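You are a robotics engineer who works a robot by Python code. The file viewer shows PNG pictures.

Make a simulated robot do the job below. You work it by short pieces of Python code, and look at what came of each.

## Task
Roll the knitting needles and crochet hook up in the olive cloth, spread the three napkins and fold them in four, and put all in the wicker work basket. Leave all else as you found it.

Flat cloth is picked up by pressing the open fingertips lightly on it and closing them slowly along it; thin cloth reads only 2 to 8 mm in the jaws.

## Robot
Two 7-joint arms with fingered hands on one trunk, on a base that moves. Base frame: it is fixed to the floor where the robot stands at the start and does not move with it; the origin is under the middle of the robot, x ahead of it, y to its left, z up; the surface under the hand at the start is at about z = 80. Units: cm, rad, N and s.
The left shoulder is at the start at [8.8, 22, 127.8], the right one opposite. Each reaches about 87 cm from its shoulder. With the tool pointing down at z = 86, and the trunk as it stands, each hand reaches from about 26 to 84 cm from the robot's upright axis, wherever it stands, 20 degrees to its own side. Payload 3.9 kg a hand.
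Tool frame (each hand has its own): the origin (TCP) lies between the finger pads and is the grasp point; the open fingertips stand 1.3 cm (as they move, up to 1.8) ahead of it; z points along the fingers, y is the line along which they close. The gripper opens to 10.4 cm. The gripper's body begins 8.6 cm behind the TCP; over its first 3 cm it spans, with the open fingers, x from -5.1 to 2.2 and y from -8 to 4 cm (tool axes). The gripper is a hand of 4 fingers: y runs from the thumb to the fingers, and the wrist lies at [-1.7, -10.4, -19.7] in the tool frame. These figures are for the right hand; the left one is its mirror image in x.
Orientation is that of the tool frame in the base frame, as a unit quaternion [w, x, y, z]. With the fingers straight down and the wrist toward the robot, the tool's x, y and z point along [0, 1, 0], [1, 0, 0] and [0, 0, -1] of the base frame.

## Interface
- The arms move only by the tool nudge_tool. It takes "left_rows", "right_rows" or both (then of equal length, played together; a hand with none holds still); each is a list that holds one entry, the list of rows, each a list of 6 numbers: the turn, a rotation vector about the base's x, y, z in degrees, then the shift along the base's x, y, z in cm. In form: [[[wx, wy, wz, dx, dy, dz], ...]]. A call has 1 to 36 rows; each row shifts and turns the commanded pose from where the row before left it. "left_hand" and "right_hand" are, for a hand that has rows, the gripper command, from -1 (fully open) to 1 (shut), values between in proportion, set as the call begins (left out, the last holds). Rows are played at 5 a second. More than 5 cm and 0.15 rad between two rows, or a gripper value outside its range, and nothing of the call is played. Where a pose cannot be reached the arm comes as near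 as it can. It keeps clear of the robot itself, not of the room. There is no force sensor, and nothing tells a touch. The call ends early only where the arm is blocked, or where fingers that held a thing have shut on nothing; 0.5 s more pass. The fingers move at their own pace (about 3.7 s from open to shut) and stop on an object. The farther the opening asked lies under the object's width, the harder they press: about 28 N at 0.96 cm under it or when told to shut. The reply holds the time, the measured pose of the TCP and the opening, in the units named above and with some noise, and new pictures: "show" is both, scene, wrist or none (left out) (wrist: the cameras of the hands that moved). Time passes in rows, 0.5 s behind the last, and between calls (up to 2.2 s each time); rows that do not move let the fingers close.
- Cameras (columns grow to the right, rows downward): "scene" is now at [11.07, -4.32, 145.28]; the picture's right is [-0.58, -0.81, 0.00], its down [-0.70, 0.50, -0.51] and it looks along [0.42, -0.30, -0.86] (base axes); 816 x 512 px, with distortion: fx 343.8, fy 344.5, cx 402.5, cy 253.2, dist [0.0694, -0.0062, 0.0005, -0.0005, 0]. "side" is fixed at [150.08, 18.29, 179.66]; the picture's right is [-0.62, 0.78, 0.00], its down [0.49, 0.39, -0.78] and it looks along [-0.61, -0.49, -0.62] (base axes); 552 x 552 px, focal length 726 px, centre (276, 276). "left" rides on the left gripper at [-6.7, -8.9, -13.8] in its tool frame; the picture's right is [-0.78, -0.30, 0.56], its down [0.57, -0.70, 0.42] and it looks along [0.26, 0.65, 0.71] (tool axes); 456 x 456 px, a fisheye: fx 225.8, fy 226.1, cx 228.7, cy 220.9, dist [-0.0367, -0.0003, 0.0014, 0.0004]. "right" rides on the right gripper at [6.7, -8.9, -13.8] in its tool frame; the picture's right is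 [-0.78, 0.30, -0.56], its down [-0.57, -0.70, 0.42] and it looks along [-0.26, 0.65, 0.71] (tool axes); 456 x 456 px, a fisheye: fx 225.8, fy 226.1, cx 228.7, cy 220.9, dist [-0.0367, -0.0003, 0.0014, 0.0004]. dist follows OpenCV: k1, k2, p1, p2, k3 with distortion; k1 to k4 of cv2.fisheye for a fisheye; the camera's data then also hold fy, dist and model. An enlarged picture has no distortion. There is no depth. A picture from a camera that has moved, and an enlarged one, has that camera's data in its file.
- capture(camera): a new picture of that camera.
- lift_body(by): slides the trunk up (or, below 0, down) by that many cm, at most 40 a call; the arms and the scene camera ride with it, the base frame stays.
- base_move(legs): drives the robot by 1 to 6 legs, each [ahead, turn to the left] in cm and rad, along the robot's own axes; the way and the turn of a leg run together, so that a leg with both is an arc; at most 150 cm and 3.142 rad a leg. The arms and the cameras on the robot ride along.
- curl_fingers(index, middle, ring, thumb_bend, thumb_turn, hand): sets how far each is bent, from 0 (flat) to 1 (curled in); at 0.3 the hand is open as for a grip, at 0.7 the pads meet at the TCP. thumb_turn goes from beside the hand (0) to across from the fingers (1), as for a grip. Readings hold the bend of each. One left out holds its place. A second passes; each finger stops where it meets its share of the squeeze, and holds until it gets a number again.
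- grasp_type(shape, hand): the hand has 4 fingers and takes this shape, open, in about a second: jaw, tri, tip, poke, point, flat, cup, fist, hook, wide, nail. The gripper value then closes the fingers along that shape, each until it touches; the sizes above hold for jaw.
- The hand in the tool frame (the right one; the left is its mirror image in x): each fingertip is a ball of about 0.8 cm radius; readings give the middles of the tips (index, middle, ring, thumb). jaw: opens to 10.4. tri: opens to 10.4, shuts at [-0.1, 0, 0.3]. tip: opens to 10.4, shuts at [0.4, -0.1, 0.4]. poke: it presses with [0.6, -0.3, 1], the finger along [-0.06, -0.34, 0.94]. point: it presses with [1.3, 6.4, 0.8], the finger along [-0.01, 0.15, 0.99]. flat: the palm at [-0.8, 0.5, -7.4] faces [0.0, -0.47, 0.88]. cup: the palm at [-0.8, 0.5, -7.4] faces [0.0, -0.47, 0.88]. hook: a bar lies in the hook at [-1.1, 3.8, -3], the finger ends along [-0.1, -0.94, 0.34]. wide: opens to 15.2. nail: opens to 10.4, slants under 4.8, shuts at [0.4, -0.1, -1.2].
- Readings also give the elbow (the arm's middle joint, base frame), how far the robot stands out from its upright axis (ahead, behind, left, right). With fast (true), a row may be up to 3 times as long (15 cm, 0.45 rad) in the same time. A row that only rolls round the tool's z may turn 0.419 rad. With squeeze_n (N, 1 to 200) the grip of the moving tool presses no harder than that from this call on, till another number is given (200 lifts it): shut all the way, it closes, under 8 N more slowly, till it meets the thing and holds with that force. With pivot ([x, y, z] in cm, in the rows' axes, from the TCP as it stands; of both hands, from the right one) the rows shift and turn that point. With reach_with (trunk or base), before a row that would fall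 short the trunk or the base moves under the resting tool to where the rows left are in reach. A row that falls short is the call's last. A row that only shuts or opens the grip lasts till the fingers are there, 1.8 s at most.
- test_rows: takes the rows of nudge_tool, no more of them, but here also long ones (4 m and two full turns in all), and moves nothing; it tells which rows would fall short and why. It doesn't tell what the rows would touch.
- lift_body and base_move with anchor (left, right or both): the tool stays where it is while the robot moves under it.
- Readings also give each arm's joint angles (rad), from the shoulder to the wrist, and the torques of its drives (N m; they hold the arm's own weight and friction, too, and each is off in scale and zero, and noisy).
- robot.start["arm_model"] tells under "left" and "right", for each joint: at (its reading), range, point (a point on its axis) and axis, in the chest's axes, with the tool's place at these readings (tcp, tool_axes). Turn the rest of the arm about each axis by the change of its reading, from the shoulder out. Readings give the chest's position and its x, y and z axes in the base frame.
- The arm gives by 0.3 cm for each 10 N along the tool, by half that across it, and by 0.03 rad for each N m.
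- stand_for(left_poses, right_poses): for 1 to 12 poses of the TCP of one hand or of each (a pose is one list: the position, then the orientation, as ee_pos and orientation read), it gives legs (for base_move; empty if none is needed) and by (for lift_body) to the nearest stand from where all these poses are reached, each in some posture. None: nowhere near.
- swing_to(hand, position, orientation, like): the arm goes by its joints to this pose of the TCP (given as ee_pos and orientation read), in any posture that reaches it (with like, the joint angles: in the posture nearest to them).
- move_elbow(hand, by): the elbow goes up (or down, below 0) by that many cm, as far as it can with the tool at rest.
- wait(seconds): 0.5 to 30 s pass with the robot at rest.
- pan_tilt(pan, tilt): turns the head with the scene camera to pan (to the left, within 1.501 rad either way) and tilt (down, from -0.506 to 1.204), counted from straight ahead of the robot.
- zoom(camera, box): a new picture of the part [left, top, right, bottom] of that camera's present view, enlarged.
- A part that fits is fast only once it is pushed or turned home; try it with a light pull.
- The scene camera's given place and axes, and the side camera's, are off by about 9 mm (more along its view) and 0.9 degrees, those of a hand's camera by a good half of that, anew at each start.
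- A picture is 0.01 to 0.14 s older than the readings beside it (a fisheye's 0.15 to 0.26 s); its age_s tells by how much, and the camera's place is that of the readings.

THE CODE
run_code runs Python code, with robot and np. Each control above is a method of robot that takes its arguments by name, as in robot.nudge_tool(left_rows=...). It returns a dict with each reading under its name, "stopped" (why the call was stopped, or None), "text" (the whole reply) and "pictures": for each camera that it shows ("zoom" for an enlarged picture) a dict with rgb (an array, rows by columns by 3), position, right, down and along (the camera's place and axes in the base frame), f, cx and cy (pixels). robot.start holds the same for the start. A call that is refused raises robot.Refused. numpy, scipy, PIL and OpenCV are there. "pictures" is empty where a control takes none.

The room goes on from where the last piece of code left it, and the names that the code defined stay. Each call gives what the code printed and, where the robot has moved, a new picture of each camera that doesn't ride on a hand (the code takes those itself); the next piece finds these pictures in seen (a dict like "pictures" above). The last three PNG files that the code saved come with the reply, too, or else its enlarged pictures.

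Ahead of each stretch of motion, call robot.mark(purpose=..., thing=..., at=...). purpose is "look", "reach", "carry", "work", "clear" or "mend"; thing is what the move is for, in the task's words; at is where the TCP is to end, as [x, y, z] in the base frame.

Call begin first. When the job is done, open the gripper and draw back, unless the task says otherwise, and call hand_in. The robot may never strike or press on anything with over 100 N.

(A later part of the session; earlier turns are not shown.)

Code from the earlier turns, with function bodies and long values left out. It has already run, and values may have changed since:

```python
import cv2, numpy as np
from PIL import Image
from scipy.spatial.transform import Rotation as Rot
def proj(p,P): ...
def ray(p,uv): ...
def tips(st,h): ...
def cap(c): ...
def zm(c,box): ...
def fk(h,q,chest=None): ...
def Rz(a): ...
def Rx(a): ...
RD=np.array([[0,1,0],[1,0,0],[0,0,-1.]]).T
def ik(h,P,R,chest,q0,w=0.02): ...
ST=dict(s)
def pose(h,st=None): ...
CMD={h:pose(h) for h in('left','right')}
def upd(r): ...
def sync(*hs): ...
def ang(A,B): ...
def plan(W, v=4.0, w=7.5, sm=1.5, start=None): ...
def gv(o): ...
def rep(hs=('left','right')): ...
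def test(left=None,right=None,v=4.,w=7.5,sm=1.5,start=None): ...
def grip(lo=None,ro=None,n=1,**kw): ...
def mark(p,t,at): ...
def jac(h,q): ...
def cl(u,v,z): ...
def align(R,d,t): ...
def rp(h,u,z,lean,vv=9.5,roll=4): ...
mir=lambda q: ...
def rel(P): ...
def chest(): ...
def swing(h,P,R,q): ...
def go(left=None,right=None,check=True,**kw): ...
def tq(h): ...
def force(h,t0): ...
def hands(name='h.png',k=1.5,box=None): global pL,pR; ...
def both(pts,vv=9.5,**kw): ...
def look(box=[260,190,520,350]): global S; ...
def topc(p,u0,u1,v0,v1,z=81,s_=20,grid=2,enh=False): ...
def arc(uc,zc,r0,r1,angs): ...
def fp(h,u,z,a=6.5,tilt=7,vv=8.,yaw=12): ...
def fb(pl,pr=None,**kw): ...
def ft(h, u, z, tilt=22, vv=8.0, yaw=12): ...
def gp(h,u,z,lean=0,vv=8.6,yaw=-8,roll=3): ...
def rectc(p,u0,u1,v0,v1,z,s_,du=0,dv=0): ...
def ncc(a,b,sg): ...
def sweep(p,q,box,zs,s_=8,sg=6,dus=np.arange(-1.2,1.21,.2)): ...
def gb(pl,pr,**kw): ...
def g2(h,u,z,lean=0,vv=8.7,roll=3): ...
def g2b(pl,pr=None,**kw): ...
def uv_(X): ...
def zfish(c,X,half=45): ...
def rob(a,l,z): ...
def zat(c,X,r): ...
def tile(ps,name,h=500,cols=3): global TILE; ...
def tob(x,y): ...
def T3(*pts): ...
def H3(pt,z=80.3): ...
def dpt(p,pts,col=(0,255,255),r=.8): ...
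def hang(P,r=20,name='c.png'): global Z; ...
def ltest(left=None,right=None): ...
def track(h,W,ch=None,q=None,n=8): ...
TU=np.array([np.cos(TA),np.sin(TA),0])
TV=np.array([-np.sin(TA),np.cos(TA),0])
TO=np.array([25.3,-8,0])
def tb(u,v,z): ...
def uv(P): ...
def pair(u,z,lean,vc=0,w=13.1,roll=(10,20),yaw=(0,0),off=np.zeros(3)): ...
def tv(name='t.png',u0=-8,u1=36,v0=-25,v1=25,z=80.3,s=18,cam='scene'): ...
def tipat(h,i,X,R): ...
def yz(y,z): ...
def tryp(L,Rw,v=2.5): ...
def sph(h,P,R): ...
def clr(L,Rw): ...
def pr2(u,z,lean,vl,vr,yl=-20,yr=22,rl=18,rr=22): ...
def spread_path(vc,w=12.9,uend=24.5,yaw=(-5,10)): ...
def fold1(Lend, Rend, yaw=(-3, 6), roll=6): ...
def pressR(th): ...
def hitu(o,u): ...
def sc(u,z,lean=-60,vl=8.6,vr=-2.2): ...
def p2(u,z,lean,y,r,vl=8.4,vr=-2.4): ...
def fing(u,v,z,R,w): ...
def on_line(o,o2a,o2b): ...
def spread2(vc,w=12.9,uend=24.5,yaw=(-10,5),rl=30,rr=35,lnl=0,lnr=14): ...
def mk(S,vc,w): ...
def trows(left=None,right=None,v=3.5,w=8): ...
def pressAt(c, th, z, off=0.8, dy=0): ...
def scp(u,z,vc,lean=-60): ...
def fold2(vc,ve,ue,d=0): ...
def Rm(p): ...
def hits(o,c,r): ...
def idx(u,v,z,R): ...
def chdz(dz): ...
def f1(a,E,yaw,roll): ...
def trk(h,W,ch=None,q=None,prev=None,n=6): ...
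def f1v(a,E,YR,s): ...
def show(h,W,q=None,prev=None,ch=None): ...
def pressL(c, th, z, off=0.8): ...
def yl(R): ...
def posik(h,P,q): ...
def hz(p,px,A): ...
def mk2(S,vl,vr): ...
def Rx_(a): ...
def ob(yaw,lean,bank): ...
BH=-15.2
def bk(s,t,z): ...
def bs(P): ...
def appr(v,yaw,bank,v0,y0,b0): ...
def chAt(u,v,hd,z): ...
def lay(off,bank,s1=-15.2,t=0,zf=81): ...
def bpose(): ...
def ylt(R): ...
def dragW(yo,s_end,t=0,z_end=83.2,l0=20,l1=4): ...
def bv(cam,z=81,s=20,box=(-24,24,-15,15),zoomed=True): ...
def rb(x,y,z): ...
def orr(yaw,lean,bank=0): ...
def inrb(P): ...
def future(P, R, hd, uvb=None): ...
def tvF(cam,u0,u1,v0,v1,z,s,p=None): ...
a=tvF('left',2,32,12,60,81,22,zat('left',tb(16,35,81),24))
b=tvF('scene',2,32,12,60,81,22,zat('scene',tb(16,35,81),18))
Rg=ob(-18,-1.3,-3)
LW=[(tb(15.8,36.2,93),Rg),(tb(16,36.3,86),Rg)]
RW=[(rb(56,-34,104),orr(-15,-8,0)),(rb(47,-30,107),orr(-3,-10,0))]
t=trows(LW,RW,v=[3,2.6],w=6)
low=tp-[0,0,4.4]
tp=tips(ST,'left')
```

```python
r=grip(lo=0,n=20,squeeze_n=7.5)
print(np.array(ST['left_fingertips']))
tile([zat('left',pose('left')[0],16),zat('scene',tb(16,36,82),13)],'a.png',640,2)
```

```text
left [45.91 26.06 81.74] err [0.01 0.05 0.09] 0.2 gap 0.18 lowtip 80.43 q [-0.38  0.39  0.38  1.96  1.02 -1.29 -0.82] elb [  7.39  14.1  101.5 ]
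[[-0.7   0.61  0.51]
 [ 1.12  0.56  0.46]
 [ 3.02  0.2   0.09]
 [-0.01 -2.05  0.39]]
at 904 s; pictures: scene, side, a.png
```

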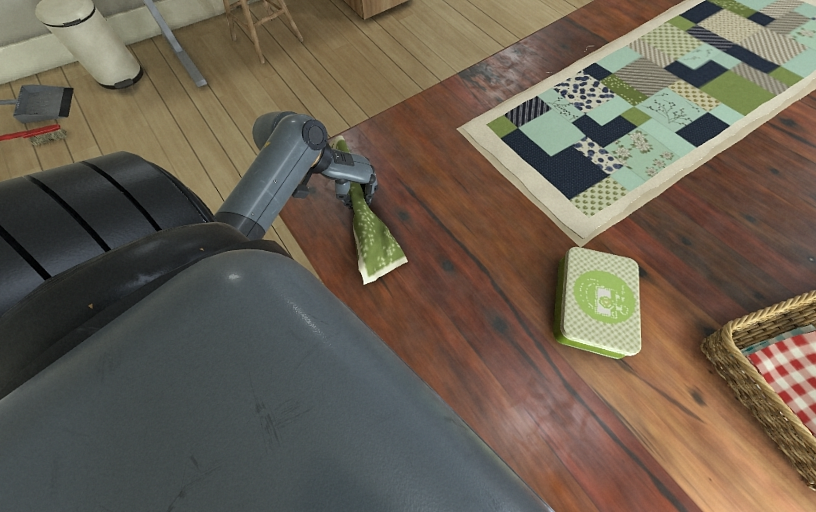

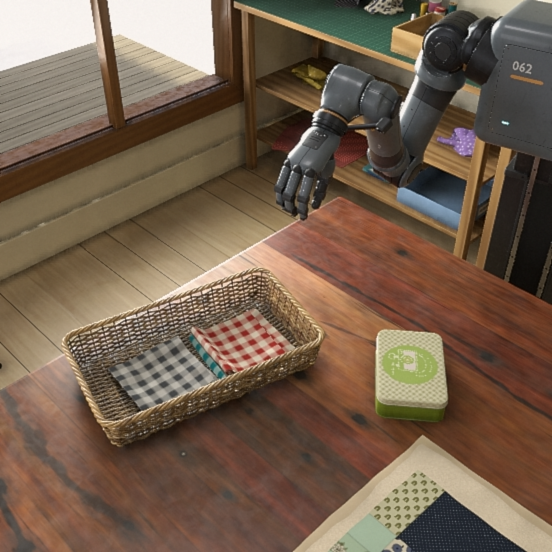

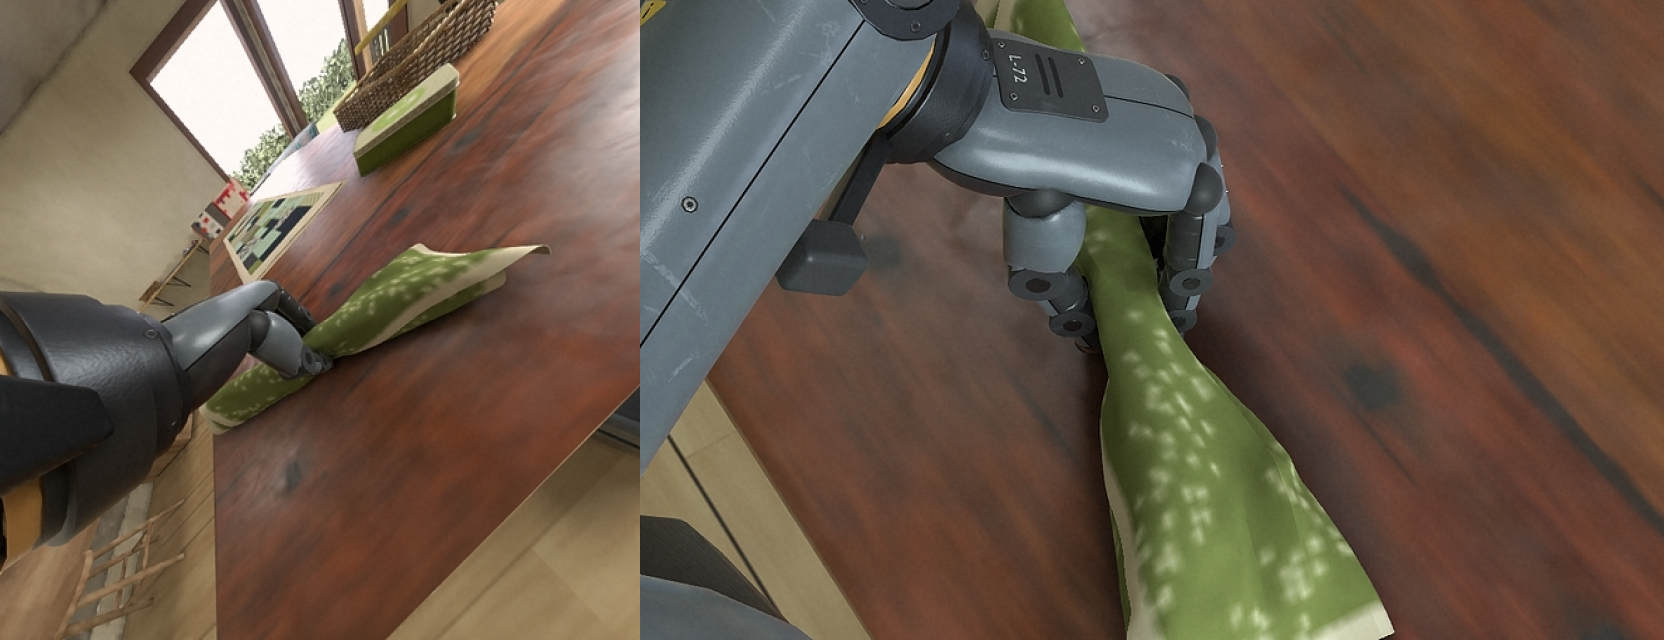

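```python
mark('carry','roll of needles to the basket',tb(16.55,36.15,100))
go(left=[(tb(16.55,36.15,86.5),None)],lo=0,v=.8,pre=2,post=1,squeeze_n=11)
print(np.array(ST['left_fingertips']))
tile([zat('left',pose('left')[0],24),zat('scene',tb(16,36,85),16),zat('right',pose('left')[0],26)],'a.png',600,3)
```

```text
left [45.9  26.07 86.49] err [ 0.    0.06 -0.01] 0.2 gap 0.0 lowtip 85.3 q [-0.39  0.42  0.43  2.07  1.05 -1.37 -0.73] elb [  7.01  15.11 102.11]
[[-0.63  0.36  0.42]
 [ 1.09  0.07  0.34]
 [ 2.93  0.17  0.04]
 [ 0.12 -1.52  0.29]]
Traceback (most recent call last):
  File "code382", line 4, in <module>
    tile([zat('left',pose('left')[0],24),zat('scene',tb(16,36,85),16),zat('right',pose('left')[0],26)],'a.png',600,3)
          ~~~^^^^^^^^^^^^^^^^^^^^^^^^^^^
  File "code80", line 8, in zat
    return zm(c,[cx-w_,cy-hh,cx+w_,cy+hh])
  File "code6", line 48, in zm
    def zm(c,box): return adj(robot.zoom(camera=c,box=[int(b) for b in box])['pictures']['zoom'],ERR[c])
                              ~~~~~~~~~~^^^^^^^^^^^^^^^^^^^^^^^^^^^^^^^^^^^^
Refused: -138 is not a number from 0 to 456
at 908 s; pictures: scene, side
```

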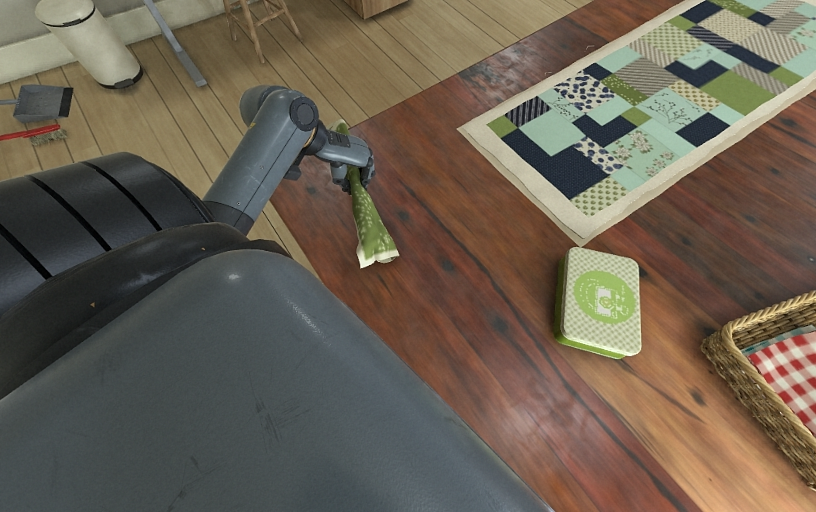

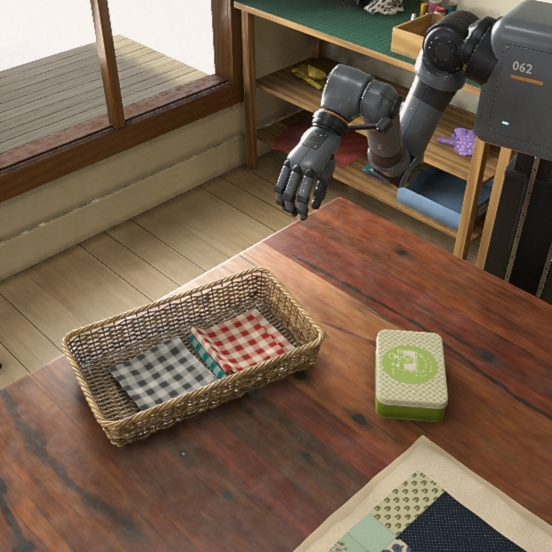

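```python
tile([cap('left'),zat('scene',tb(16,36,85),16),cap('right'),zat('scene',tb(12,22,85),6)],'a.png',640,2)
```

```text
at 909 s; pictures: a.png
```

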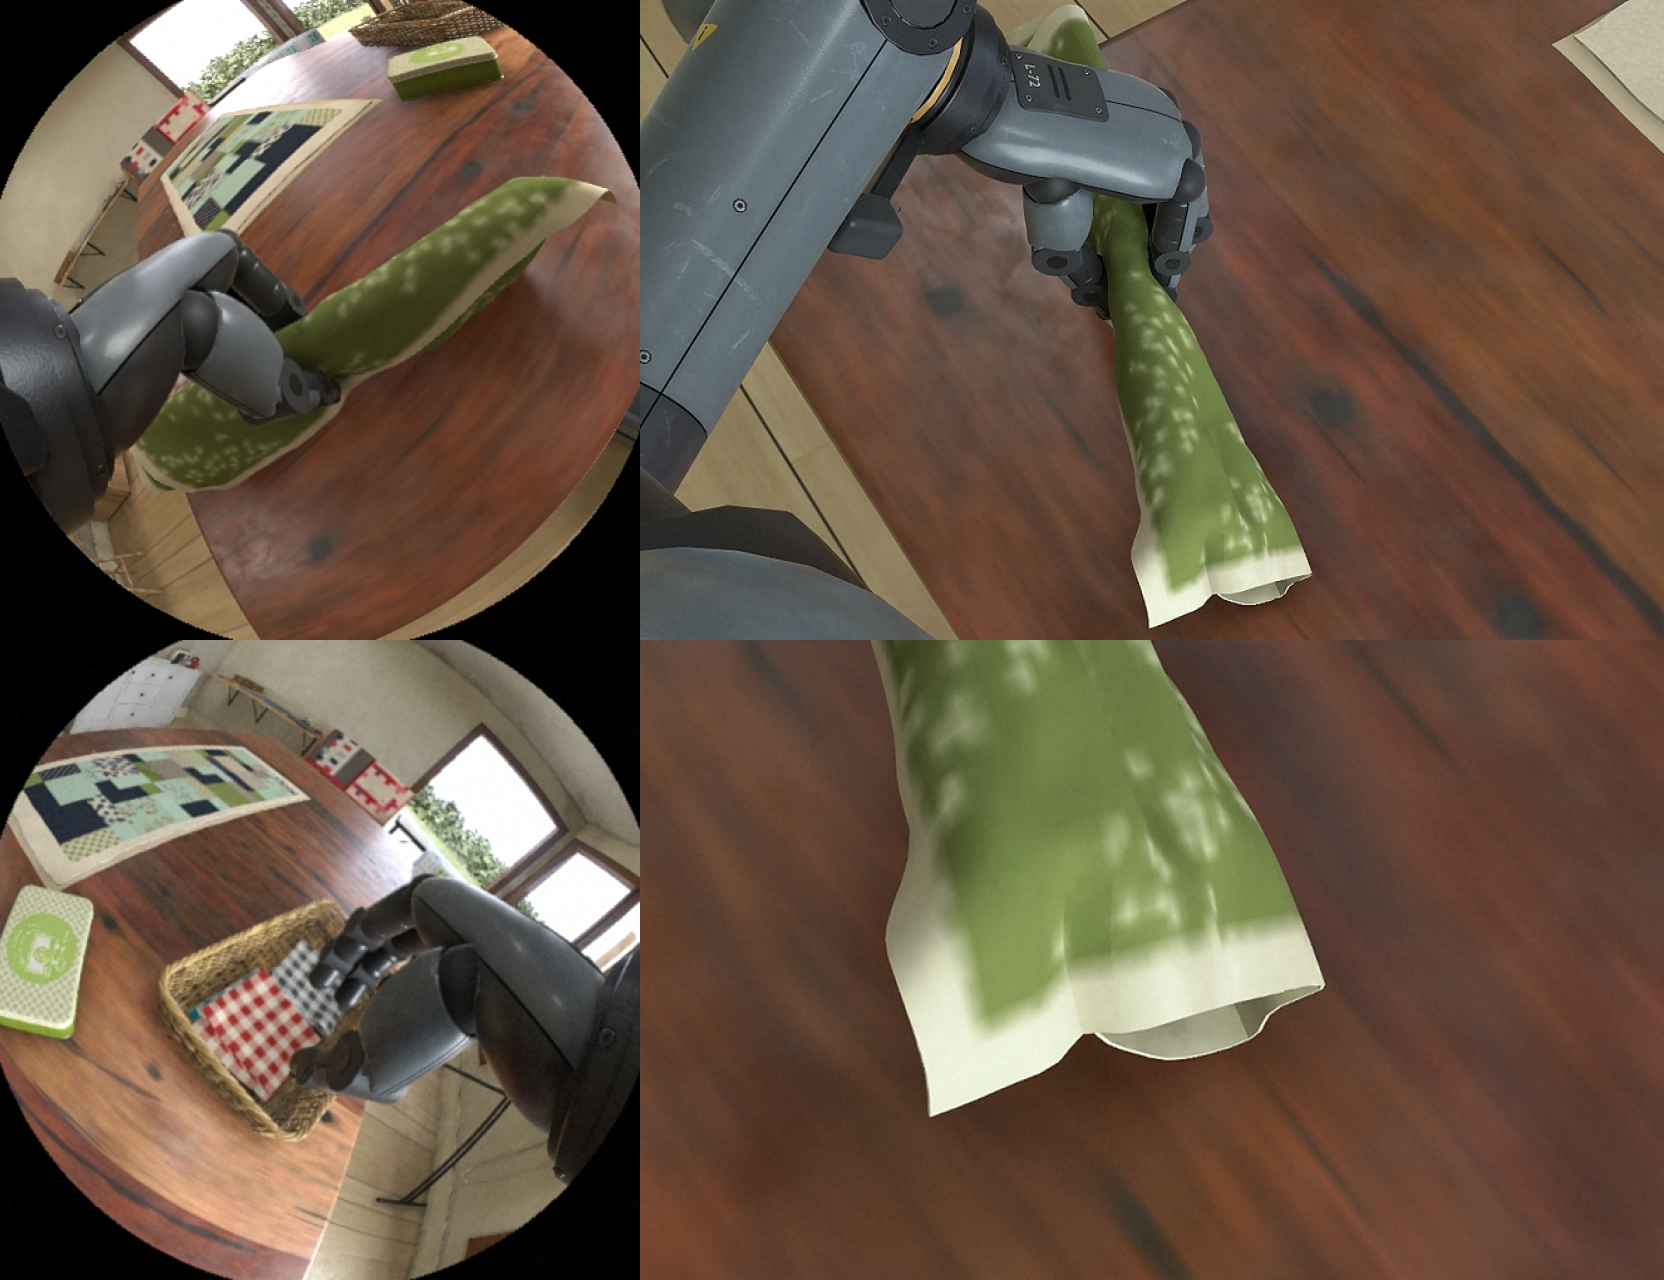

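```python
X,e=T3((613,200),(1150,627));print('flap corner',uv(X).round(1),e)
pa=zm('left',[230,70,456,296]);pb=zm('left',[50,210,280,440]);pc=zat('scene',tb(20,52,85),6)
tile([pa,pb,pc],'a.png',600,3)
print(ST['left_joint torques'])
```

```text
flap corner [ 6.8 20.1 89. ] [0.42, 0.42]
[6.19, 9.01, 7.01, 4.27, 0.1, 0.4, 0.11]
at 909 s; pictures: none, as the robot has not moved
```

```python
tile([pa,pb,pc],'d.png',600,3)
```

```text
at 909 s; pictures: none, as the robot has not moved
```

View /workdir/runs/start0/d.png

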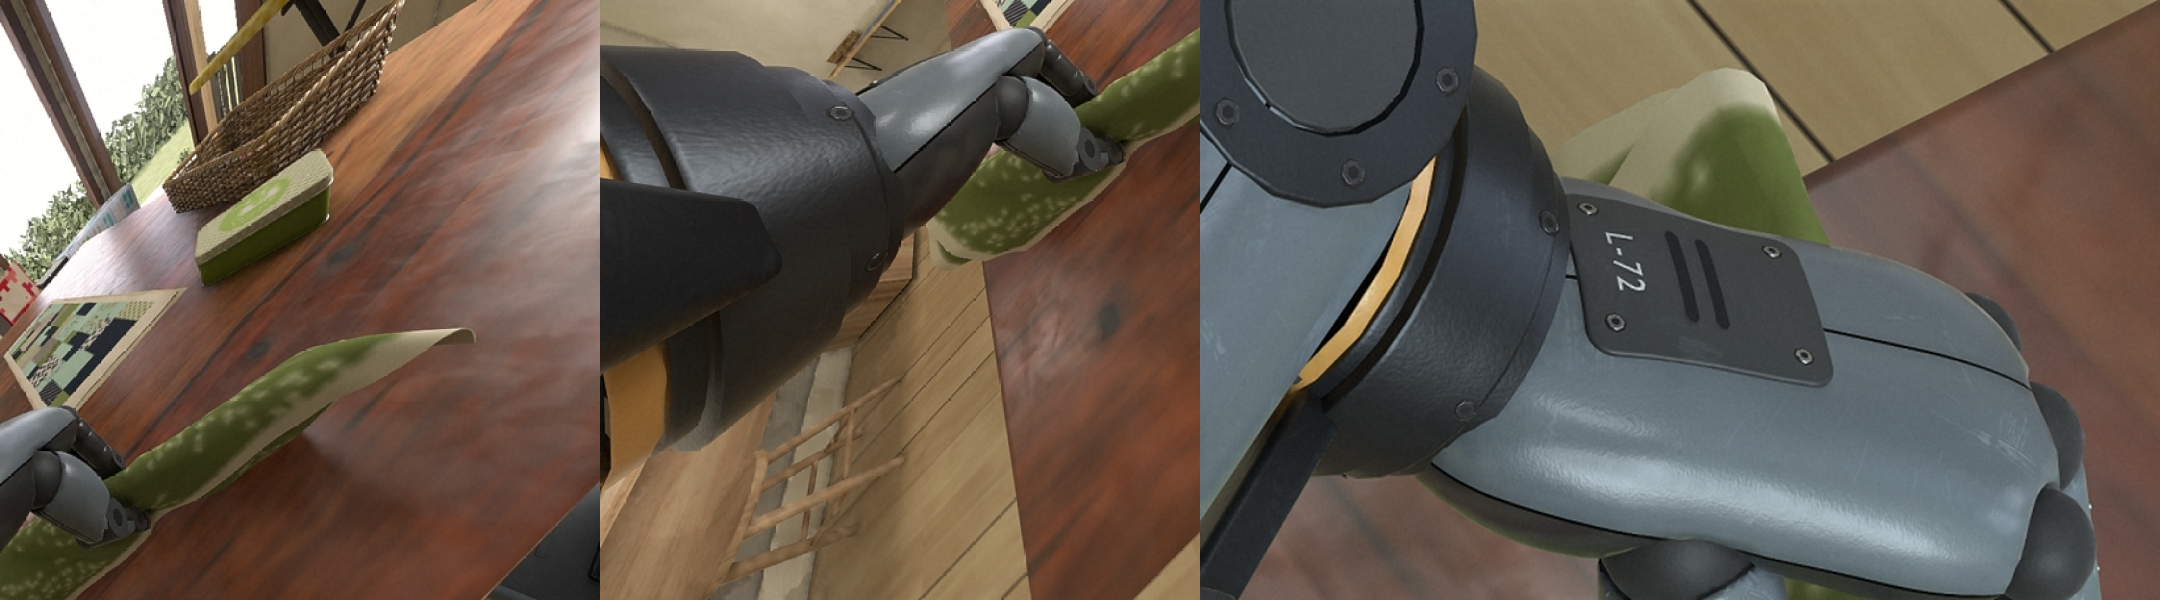

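```python
P,R=pose('left')
def hity(o,y):
    p,px=o;d=ray(p,px);t=(y-(p['position']-P)@R[:,1])/(d@R[:,1]);X=p['position']+t*d;return (R.T@(X-P)).round(1),round(X[2],1)
for px in((327,407),(318,422),(280,448),(230,478),(200,498),(150,520)):
    print(px,[hity(tob(*px),y) for y in(-2.5,-.7,1.5)])
for px in((938,268),(990,255),(1050,220),(928,230)):
    print(px,[hity(tob(*px),y) for y in(-2.5,-.7,1.5)])
```

```text
(327, 407) [(array([-13.7,  -2.5,  -0.8]), np.float64(88.0)), (array([-15.4,  -0.7,   2.6]), np.float64(84.7)), (array([-17.6,   1.5,   6.8]), np.float64(80.6))]
(318, 422) [(array([-13.2,  -2.5,   0.1]), np.float64(87.0)), (array([-14.9,  -0.7,   3.8]), np.float64(83.4)), (array([-16.9,   1.5,   8.4]), np.float64(79.1))]
(280, 448) [(array([-10.8,  -2.5,   0.4]), np.float64(86.6)), (array([-11.8,  -0.7,   4.1]), np.float64(83.0)), (array([-13.1,   1.5,   8.7]), np.float64(78.5))]
(230, 478) [(array([-7.3, -2.5,  0.2]), np.float64(86.6)), (array([-7.4, -0.7,  3.9]), np.float64(83.0)), (array([-7.6,  1.5,  8.5]), np.float64(78.5))]
(200, 498) [(array([-4.9, -2.5,  0.3]), np.float64(86.4)), (array([-4.4, -0.7,  4.1]), np.float64(82.6)), (array([-3.7,  1.5,  8.7]), np.float64(78.0))]
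(150, 520) [(array([-1.2, -2.5, -0.9]), np.float64(87.4)), (array([ 0.2, -0.7,  2.5]), np.float64(83.9)), (array([2. , 1.5, 6.7]), np.float64(79.7))]
(938, 268) [(array([18.6, -2.5, -1.5]), np.float64(87.0)), (array([25.2, -0.7,  1.8]), np.float64(83.4)), (array([33.3,  1.5,  5.8]), np.float64(79.0))]
(990, 255) [(array([16.3, -2.5,  1.8]), np.float64(83.8)), (array([22.4, -0.7,  5.9]), np.float64(79.4)), (array([29.8,  1.5, 11. ]), np.float64(74.0))]
(1050, 220) [(array([ 8.8, -2.5,  2.1]), np.float64(83.9)), (array([12.8, -0.7,  6.3]), np.float64(79.5)), (array([17.8,  1.5, 11.5]), np.float64(74.2))]
(928, 230) [(array([10.9, -2.5, -6.2]), np.float64(92.1)), (array([15.5, -0.7, -4.2]), np.float64(89.8)), (array([21.2,  1.5, -1.7]), np.float64(87.1))]
at 909 s; pictures: none, as the robot has not moved
```

```python
go(left=[(tb(16.55,36.15,100),None)],v=1.6,post=1)
print(np.array(ST['left_fingertips']))
tile([cap('left'),zat('scene',tb(16,36,98),16)],'a.png',640,2)
HF=-1.1
ch=chAt(*bpose()[:2],np.degrees(HF),126.7)
b=ST['robot x, y, heading'];B0=np.array([b[0],b[1],0]);Q=Rz(np.degrees(HF-bpose()[2]))
prev=(B0+Q@(CMD['left'][0]-B0),Q@CMD['left'][1]);print(uv(prev[0]),ylt(prev[1]))
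Rb_=ob(BH-90,-1.3,0)@RD.T@Rx(0)@RD
Rfin=Rz(BH-90+18)@Rg
W=[(bk(0,.8,99),Rfin)]
q=show('left',W,None,prev,ch);print(uv(fk('left',q,ch)[2][3]))
ch2=chAt(*bpose()[:2],np.degrees(HF),126.7-9)
q=show('left',[(bk(0,.8,84),Rfin)],q,(bk(0,.8,90),Rfin),ch2);print(uv(fk('left',q,ch2)[2][3]))
```

```text
left [ 45.91  26.03 100.07] err [0.01 0.02 0.07] 0.2 gap 0.0 lowtip 98.88 q [-0.32  0.55  0.62  2.29  1.21 -1.62 -0.48] elb [  8.8   19.   103.79]
[[-0.63  0.36  0.42]
 [ 1.09  0.07  0.34]
 [ 2.93  0.17  0.04]
 [ 0.12 -1.52  0.29]]
[ 43.32 -27.36 100.  ] [-92.4  -1.   -3. ]
[ 0.57  0.92  0.25  0.95  1.25 -1.61 -1.09] q6min 1.61 e 0.01
[ 37.74 -13.86 115.06]
[ 0.58  0.87  0.21  0.81  1.24 -1.51 -1.21] q6min 1.51 e 0.0
[ 37.18 -14.92 105.22]
at 913 s; pictures: scene, side, a.png
```

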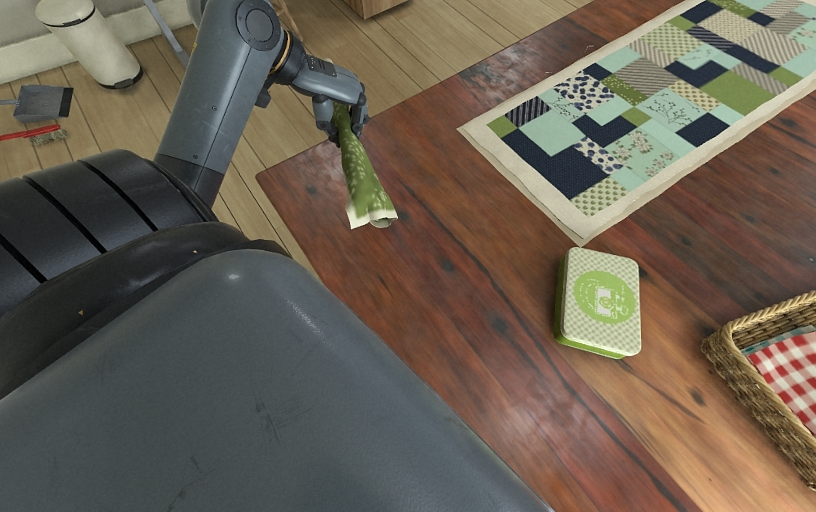

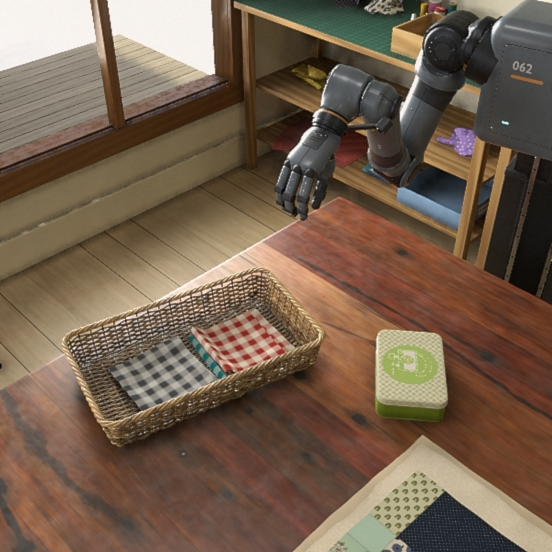

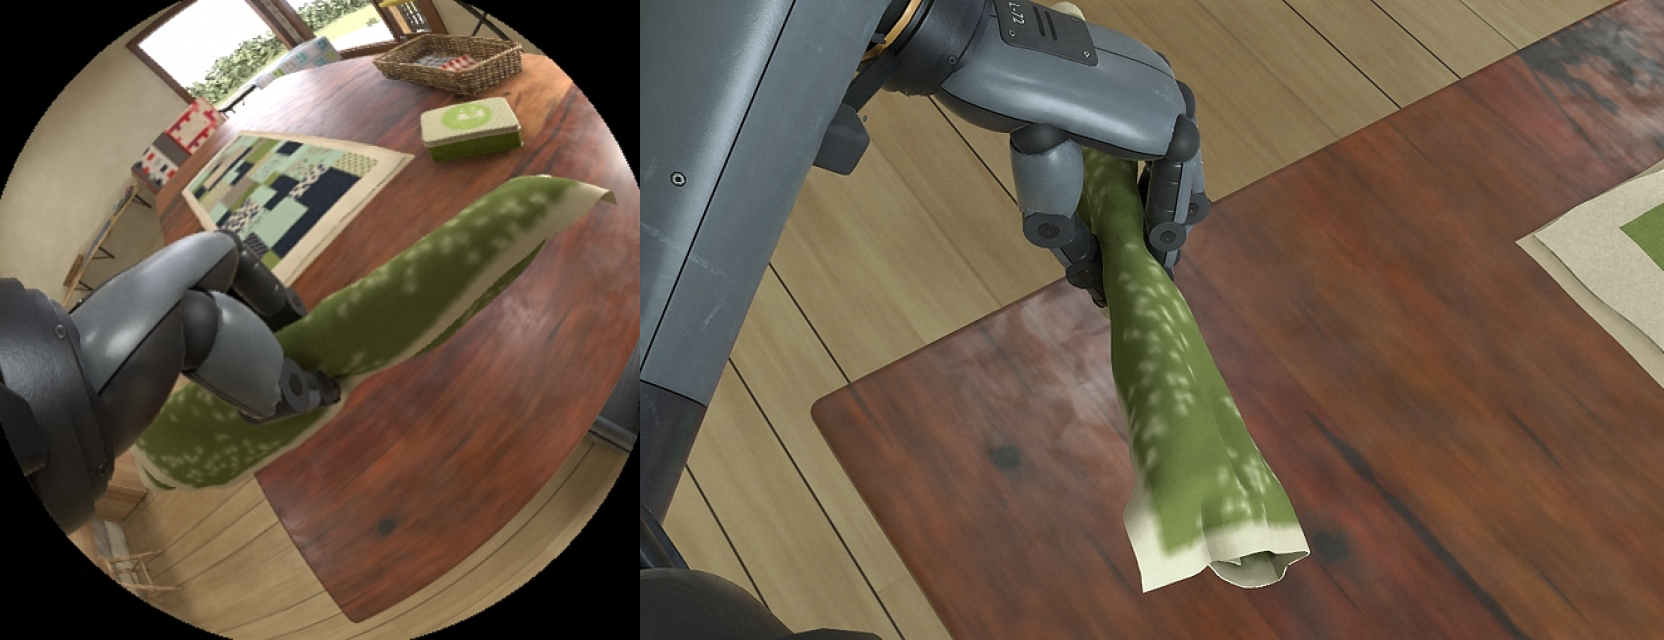

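```python
mark('carry','roll of needles into the basket',bk(0,.8,84))
r=upd(robot.base_move(legs=[[0,float(HF-bpose()[2])]]));print(r['stopped'],bpose())
sync('left','right');rep();print(np.array(ST['left_fingertips']))
r=upd(robot.pan_tilt(pan=0.65,tilt=0.8))
tile([cap('left'),zat('side',pose('left')[0],22),cap('right')],'a.png',600,3)
```

```text
None [-11.61 -13.16  -1.1 ]
left [ 65.15 -39.72 100.04] err [0. 0. 0.] 0.0 gap 0.0 lowtip 98.86 q [-0.32  0.55  0.62  2.29  1.22 -1.63 -0.47] elb [ 48.3   -5.9  103.68]
right [  0.02 -73.87 107.02] err [0. 0. 0.] 0.0 gap 3.33 lowtip 105.46 q [-0.02  0.26  0.08  2.51  0.2  -1.67  0.19] elb [-12.72 -38.8   98.82]
[[-0.63  0.36  0.42]
 [ 1.18 -0.02  0.31]
 [ 2.93  0.17  0.04]
 [ 0.07 -1.44  0.28]]
at 927 s; pictures: scene, side, a.png
```

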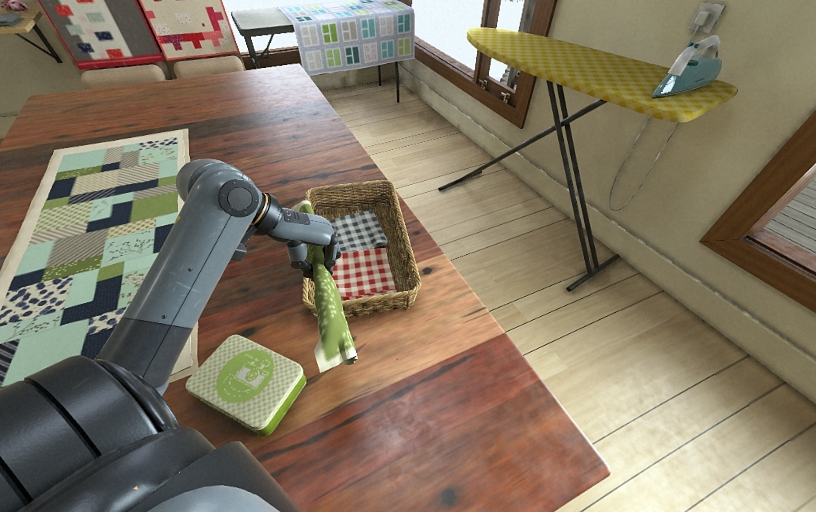

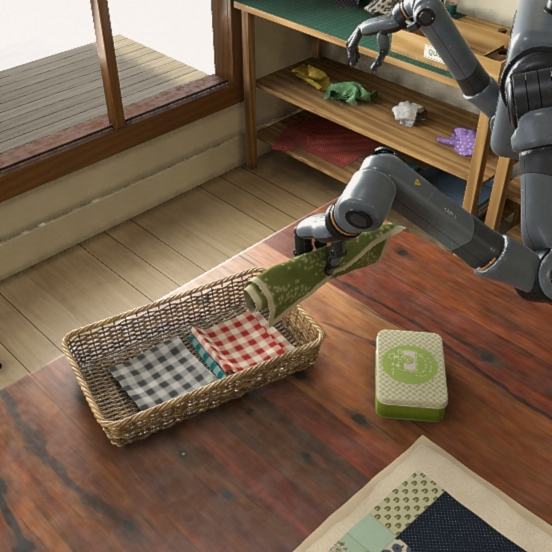

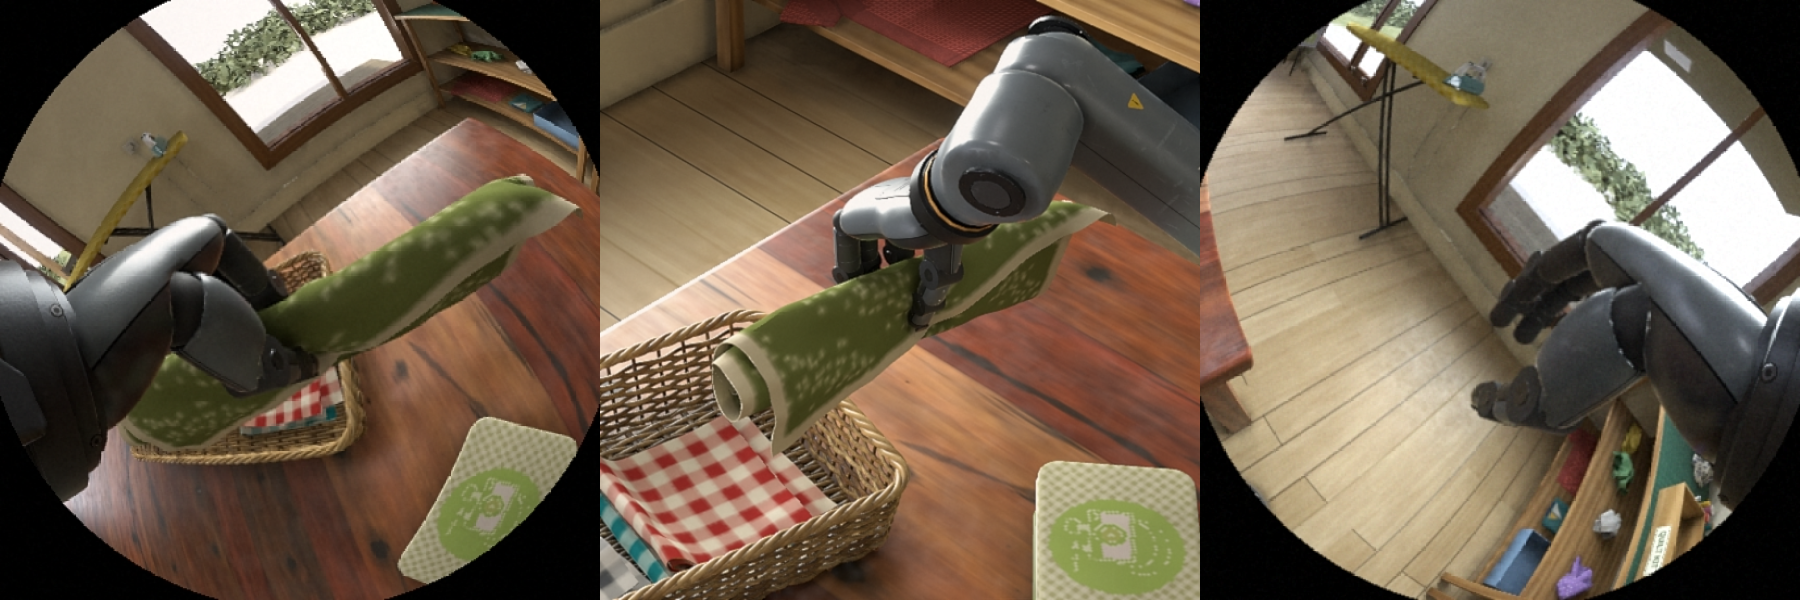

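```python
P,R=pose('left')
tile([zat('side',P+R@[14,0,1],8),zat('side',P+R@[-10,0,1],10),zat('scene',P+R@[-12,0,1],7),zat('scene',P+R@[12,0,1],9)],'a.png',600,2)
```

```text
at 927 s; pictures: a.png
```

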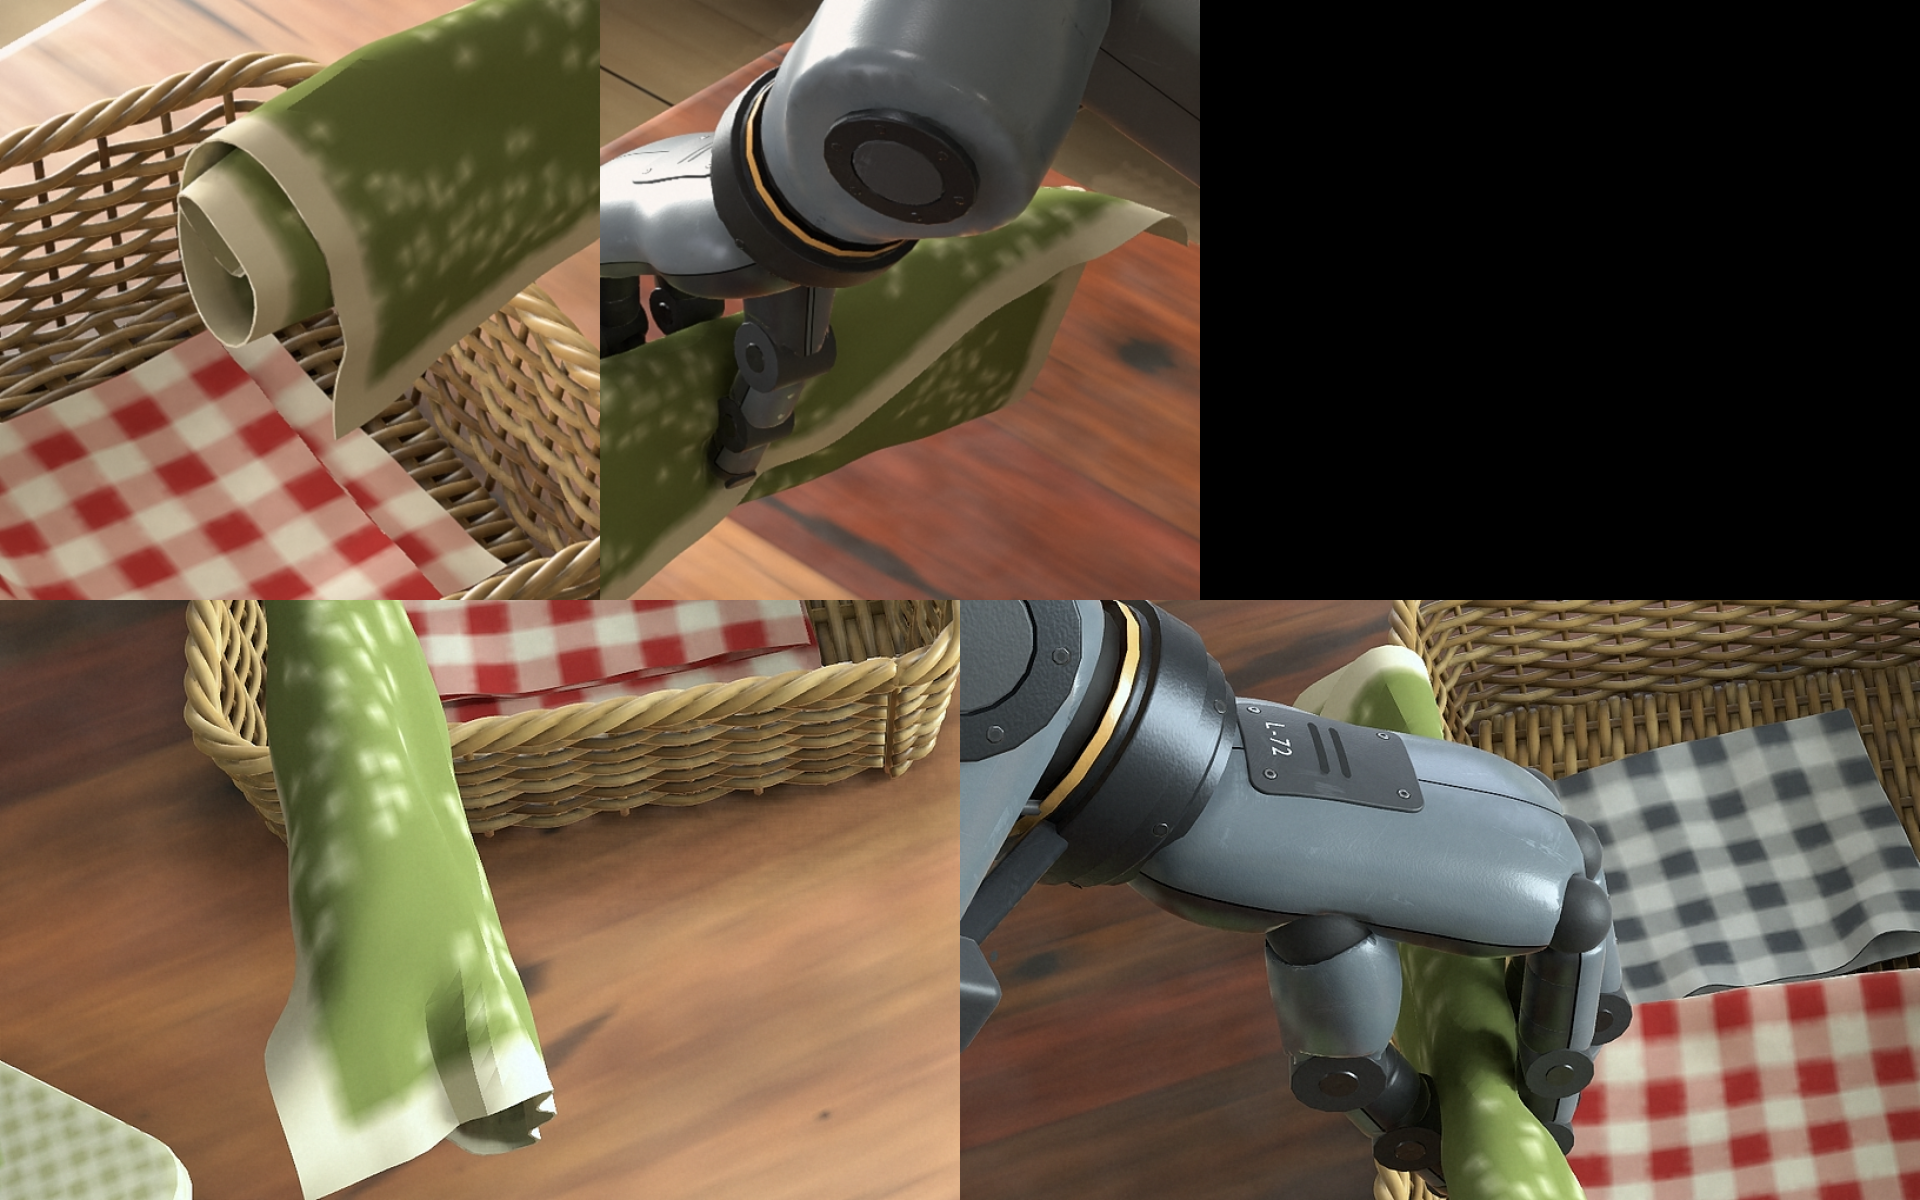

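```python
def tl(X): return (R.T@(X-P)).round(1)
for n,a,b in(('near flap corner',(1187,246),(305,1199)),('far top of outer layer',(205,140),(1415,650))):
    X,e=T3(a,b);print(n,tl(X),e)
for n,px in(('far tube top',(182,197)),('far tube bottom',(235,346)),('far flap corner',(336,438)),('near inner bottom',(1005,407)),('near inner top',(1083,266))):
    print(n,[hity(tob(*px),y)[0] for y in(-4,-2,0)])
for n,px in(('near tube',(553,1100)),('near tube low',(520,1152))):
    p,q=tob(*px);d=ray(p,q)
    print(n,[tl(p['position']+d*((z-(p['position']-P)@R[:,2])/(d@R[:,2]))) for z in(-3,-1,1,3)])
```

```text
near flap corner [-18.1  -5.4   0.1] [0.04, 0.04]
far top of outer layer [15.9  1.5 -5.1] [0.12, 0.12]
far tube top [array([ 21.,  -4., -10.]), array([19.4, -2. , -7.7]), array([17.9, -0. , -5.3])]
far tube bottom [array([19.7, -4. , -4.1]), array([18.1, -2. , -1.6]), array([16.5, -0. ,  0.9])]
far flap corner [array([16.5, -4. ,  1.4]), array([14.8, -2. ,  4.1]), array([13.1, -0. ,  6.8])]
near inner bottom [array([-10.9,  -4. ,   3.6]), array([-13.4,  -2. ,   6.4]), array([-16. ,  -0. ,   9.2])]
near inner top [array([-14.3,  -4. ,  -0.4]), array([-17. ,  -2. ,   2.2]), array([-19.7,  -0. ,   4.9])]
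near tube [array([-20. ,  -0.2,  -3. ]), array([-18.8,  -0.1,  -1. ]), array([-17.6,  -0. ,   1. ]), array([-16.4,   0.1,   3. ])]
near tube low [array([-20.8,  -1.2,  -3. ]), array([-19.7,  -1.1,  -1. ]), array([-18.5,  -1. ,   1. ]), array([-17.3,  -1. ,   3. ])]
at 927 s; pictures: none, as the robot has not moved
```

```python
es=bk(1,0,0)-bk(0,0,0);et=bk(0,1,0)-bk(0,0,0)
def Rroll(pitch,lean):
    # pitch>0: far end lower; lean>0: hand's top toward the thumb side (left)
    return Rot.from_rotvec(et*np.radians(pitch)).as_matrix()@Rot.from_rotvec(-es*np.radians(lean)).as_matrix()@ob(BH-90,0,0)
for pt in(3,7): print(Rroll(pt,10).round(2), 'x.z',Rroll(pt,10)[2,0].round(2),'wrist t',((Rroll(pt,10)@[1.7,-10.4,-19.7])@et).round(1))
print(CMD['left'][1][2,0])
W=[(bk(.9,-3.5,98),Rroll(7,3))]
show('left',W);t=trows(W,None,v=2,w=4);print(t);assert 'every row' in t
go(left=W,v=2,w=4,sm=3,post=1)
tile([cap('left'),zat('side',bk(0,0,90),23),zat('scene',bk(0,0,90),16)],'a.png',560,2)
```

```text
[[ 0.93 -0.36 -0.11]
 [-0.37 -0.92 -0.14]
 [-0.05  0.17 -0.98]] x.z -0.05 wrist t 13.7
[[ 0.92 -0.35 -0.18]
 [-0.37 -0.92 -0.12]
 [-0.12  0.17 -0.98]] x.z -0.12 wrist t 13.7
-0.052464705670682205
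[ 0.84  0.88  0.11  0.59  1.24 -1.56 -1.18] q6min 1.56 e 0.03
every row is in reach

left [ 83.85 -57.9   98.  ] err [-0.01 -0.03  0.  ] 0.3 gap 0.0 lowtip 96.75 q [ 0.83  0.89  0.1   0.61  1.26 -1.55 -1.16] elb [ 61.09 -31.11 118.7 ]
at 932 s; pictures: scene, side, a.png
```

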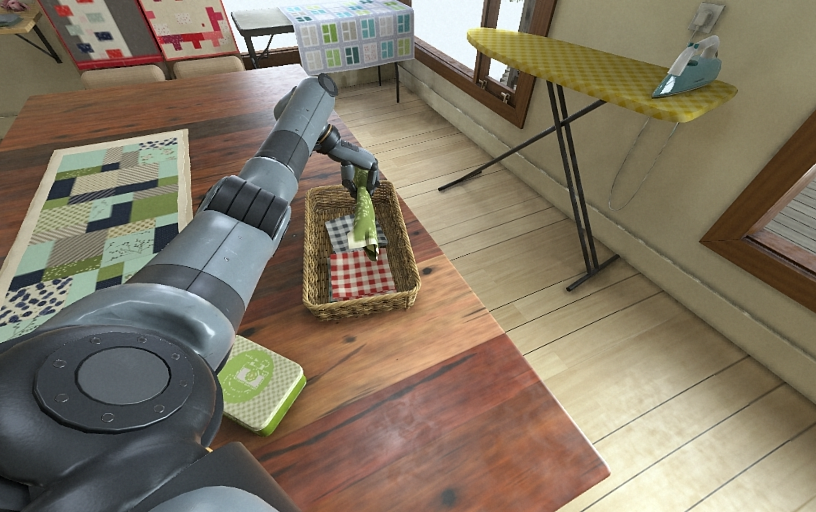

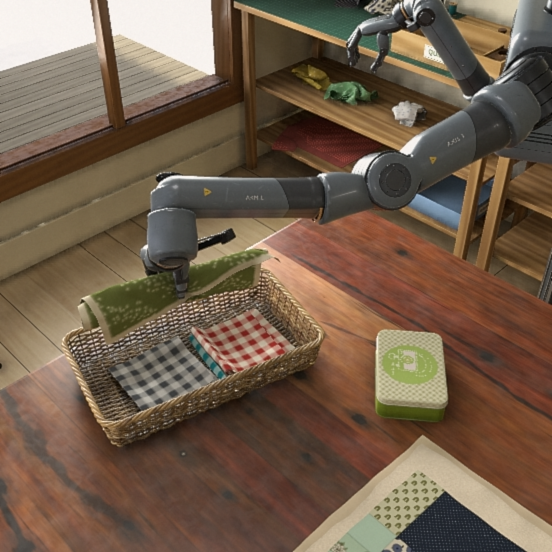

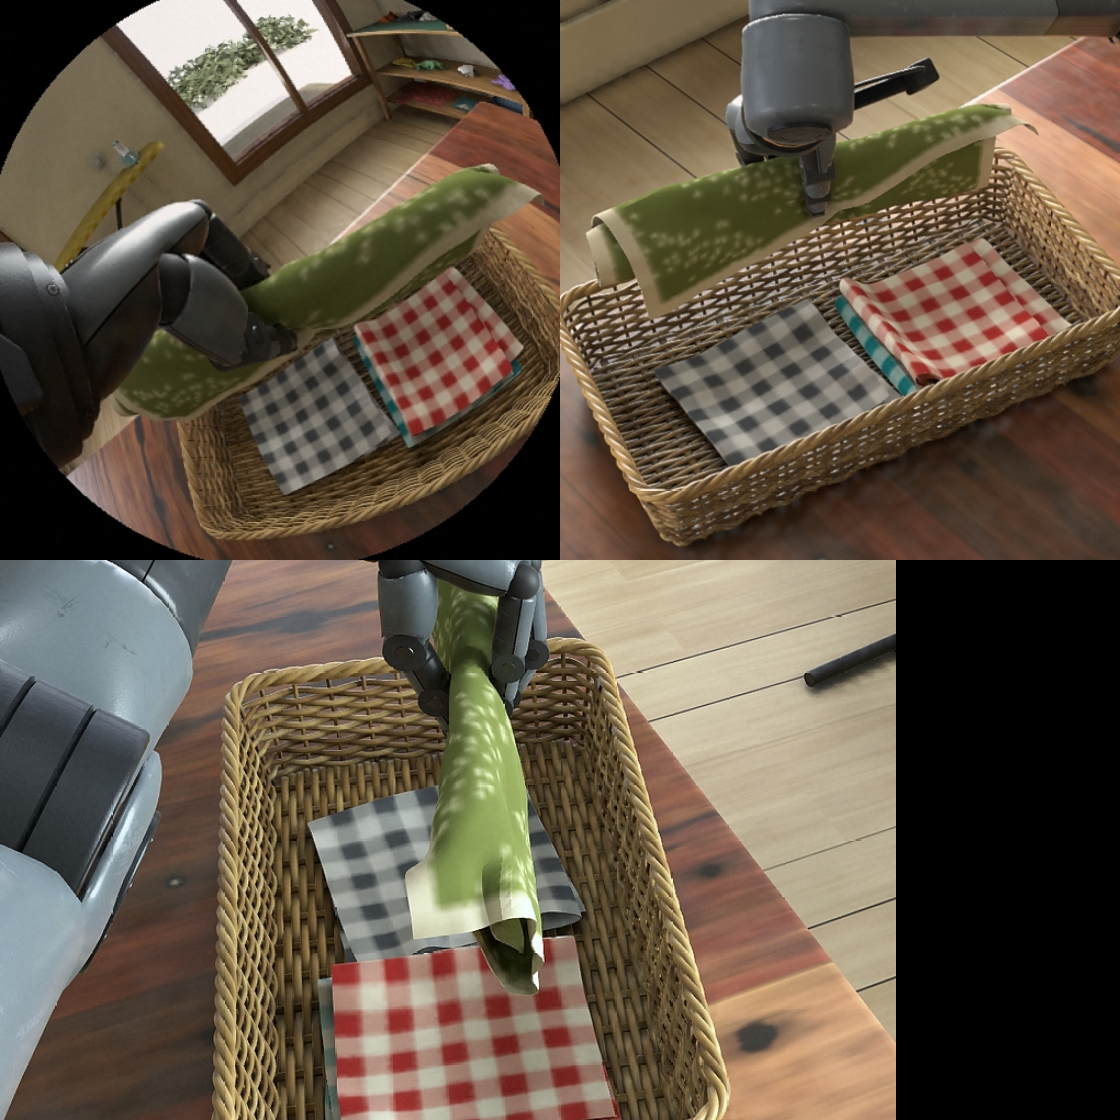

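```python
P,R=pose('left')
tile([zat('side',P+R@[-15,0,1],8),zat('scene',P+R@[-16,0,1],6),zat('side',P+R@[14,0,0],8),zat('left',P+R@[15,-2,0],9)],'a.png',600,2)
```

```text
at 932 s; pictures: a.png
```

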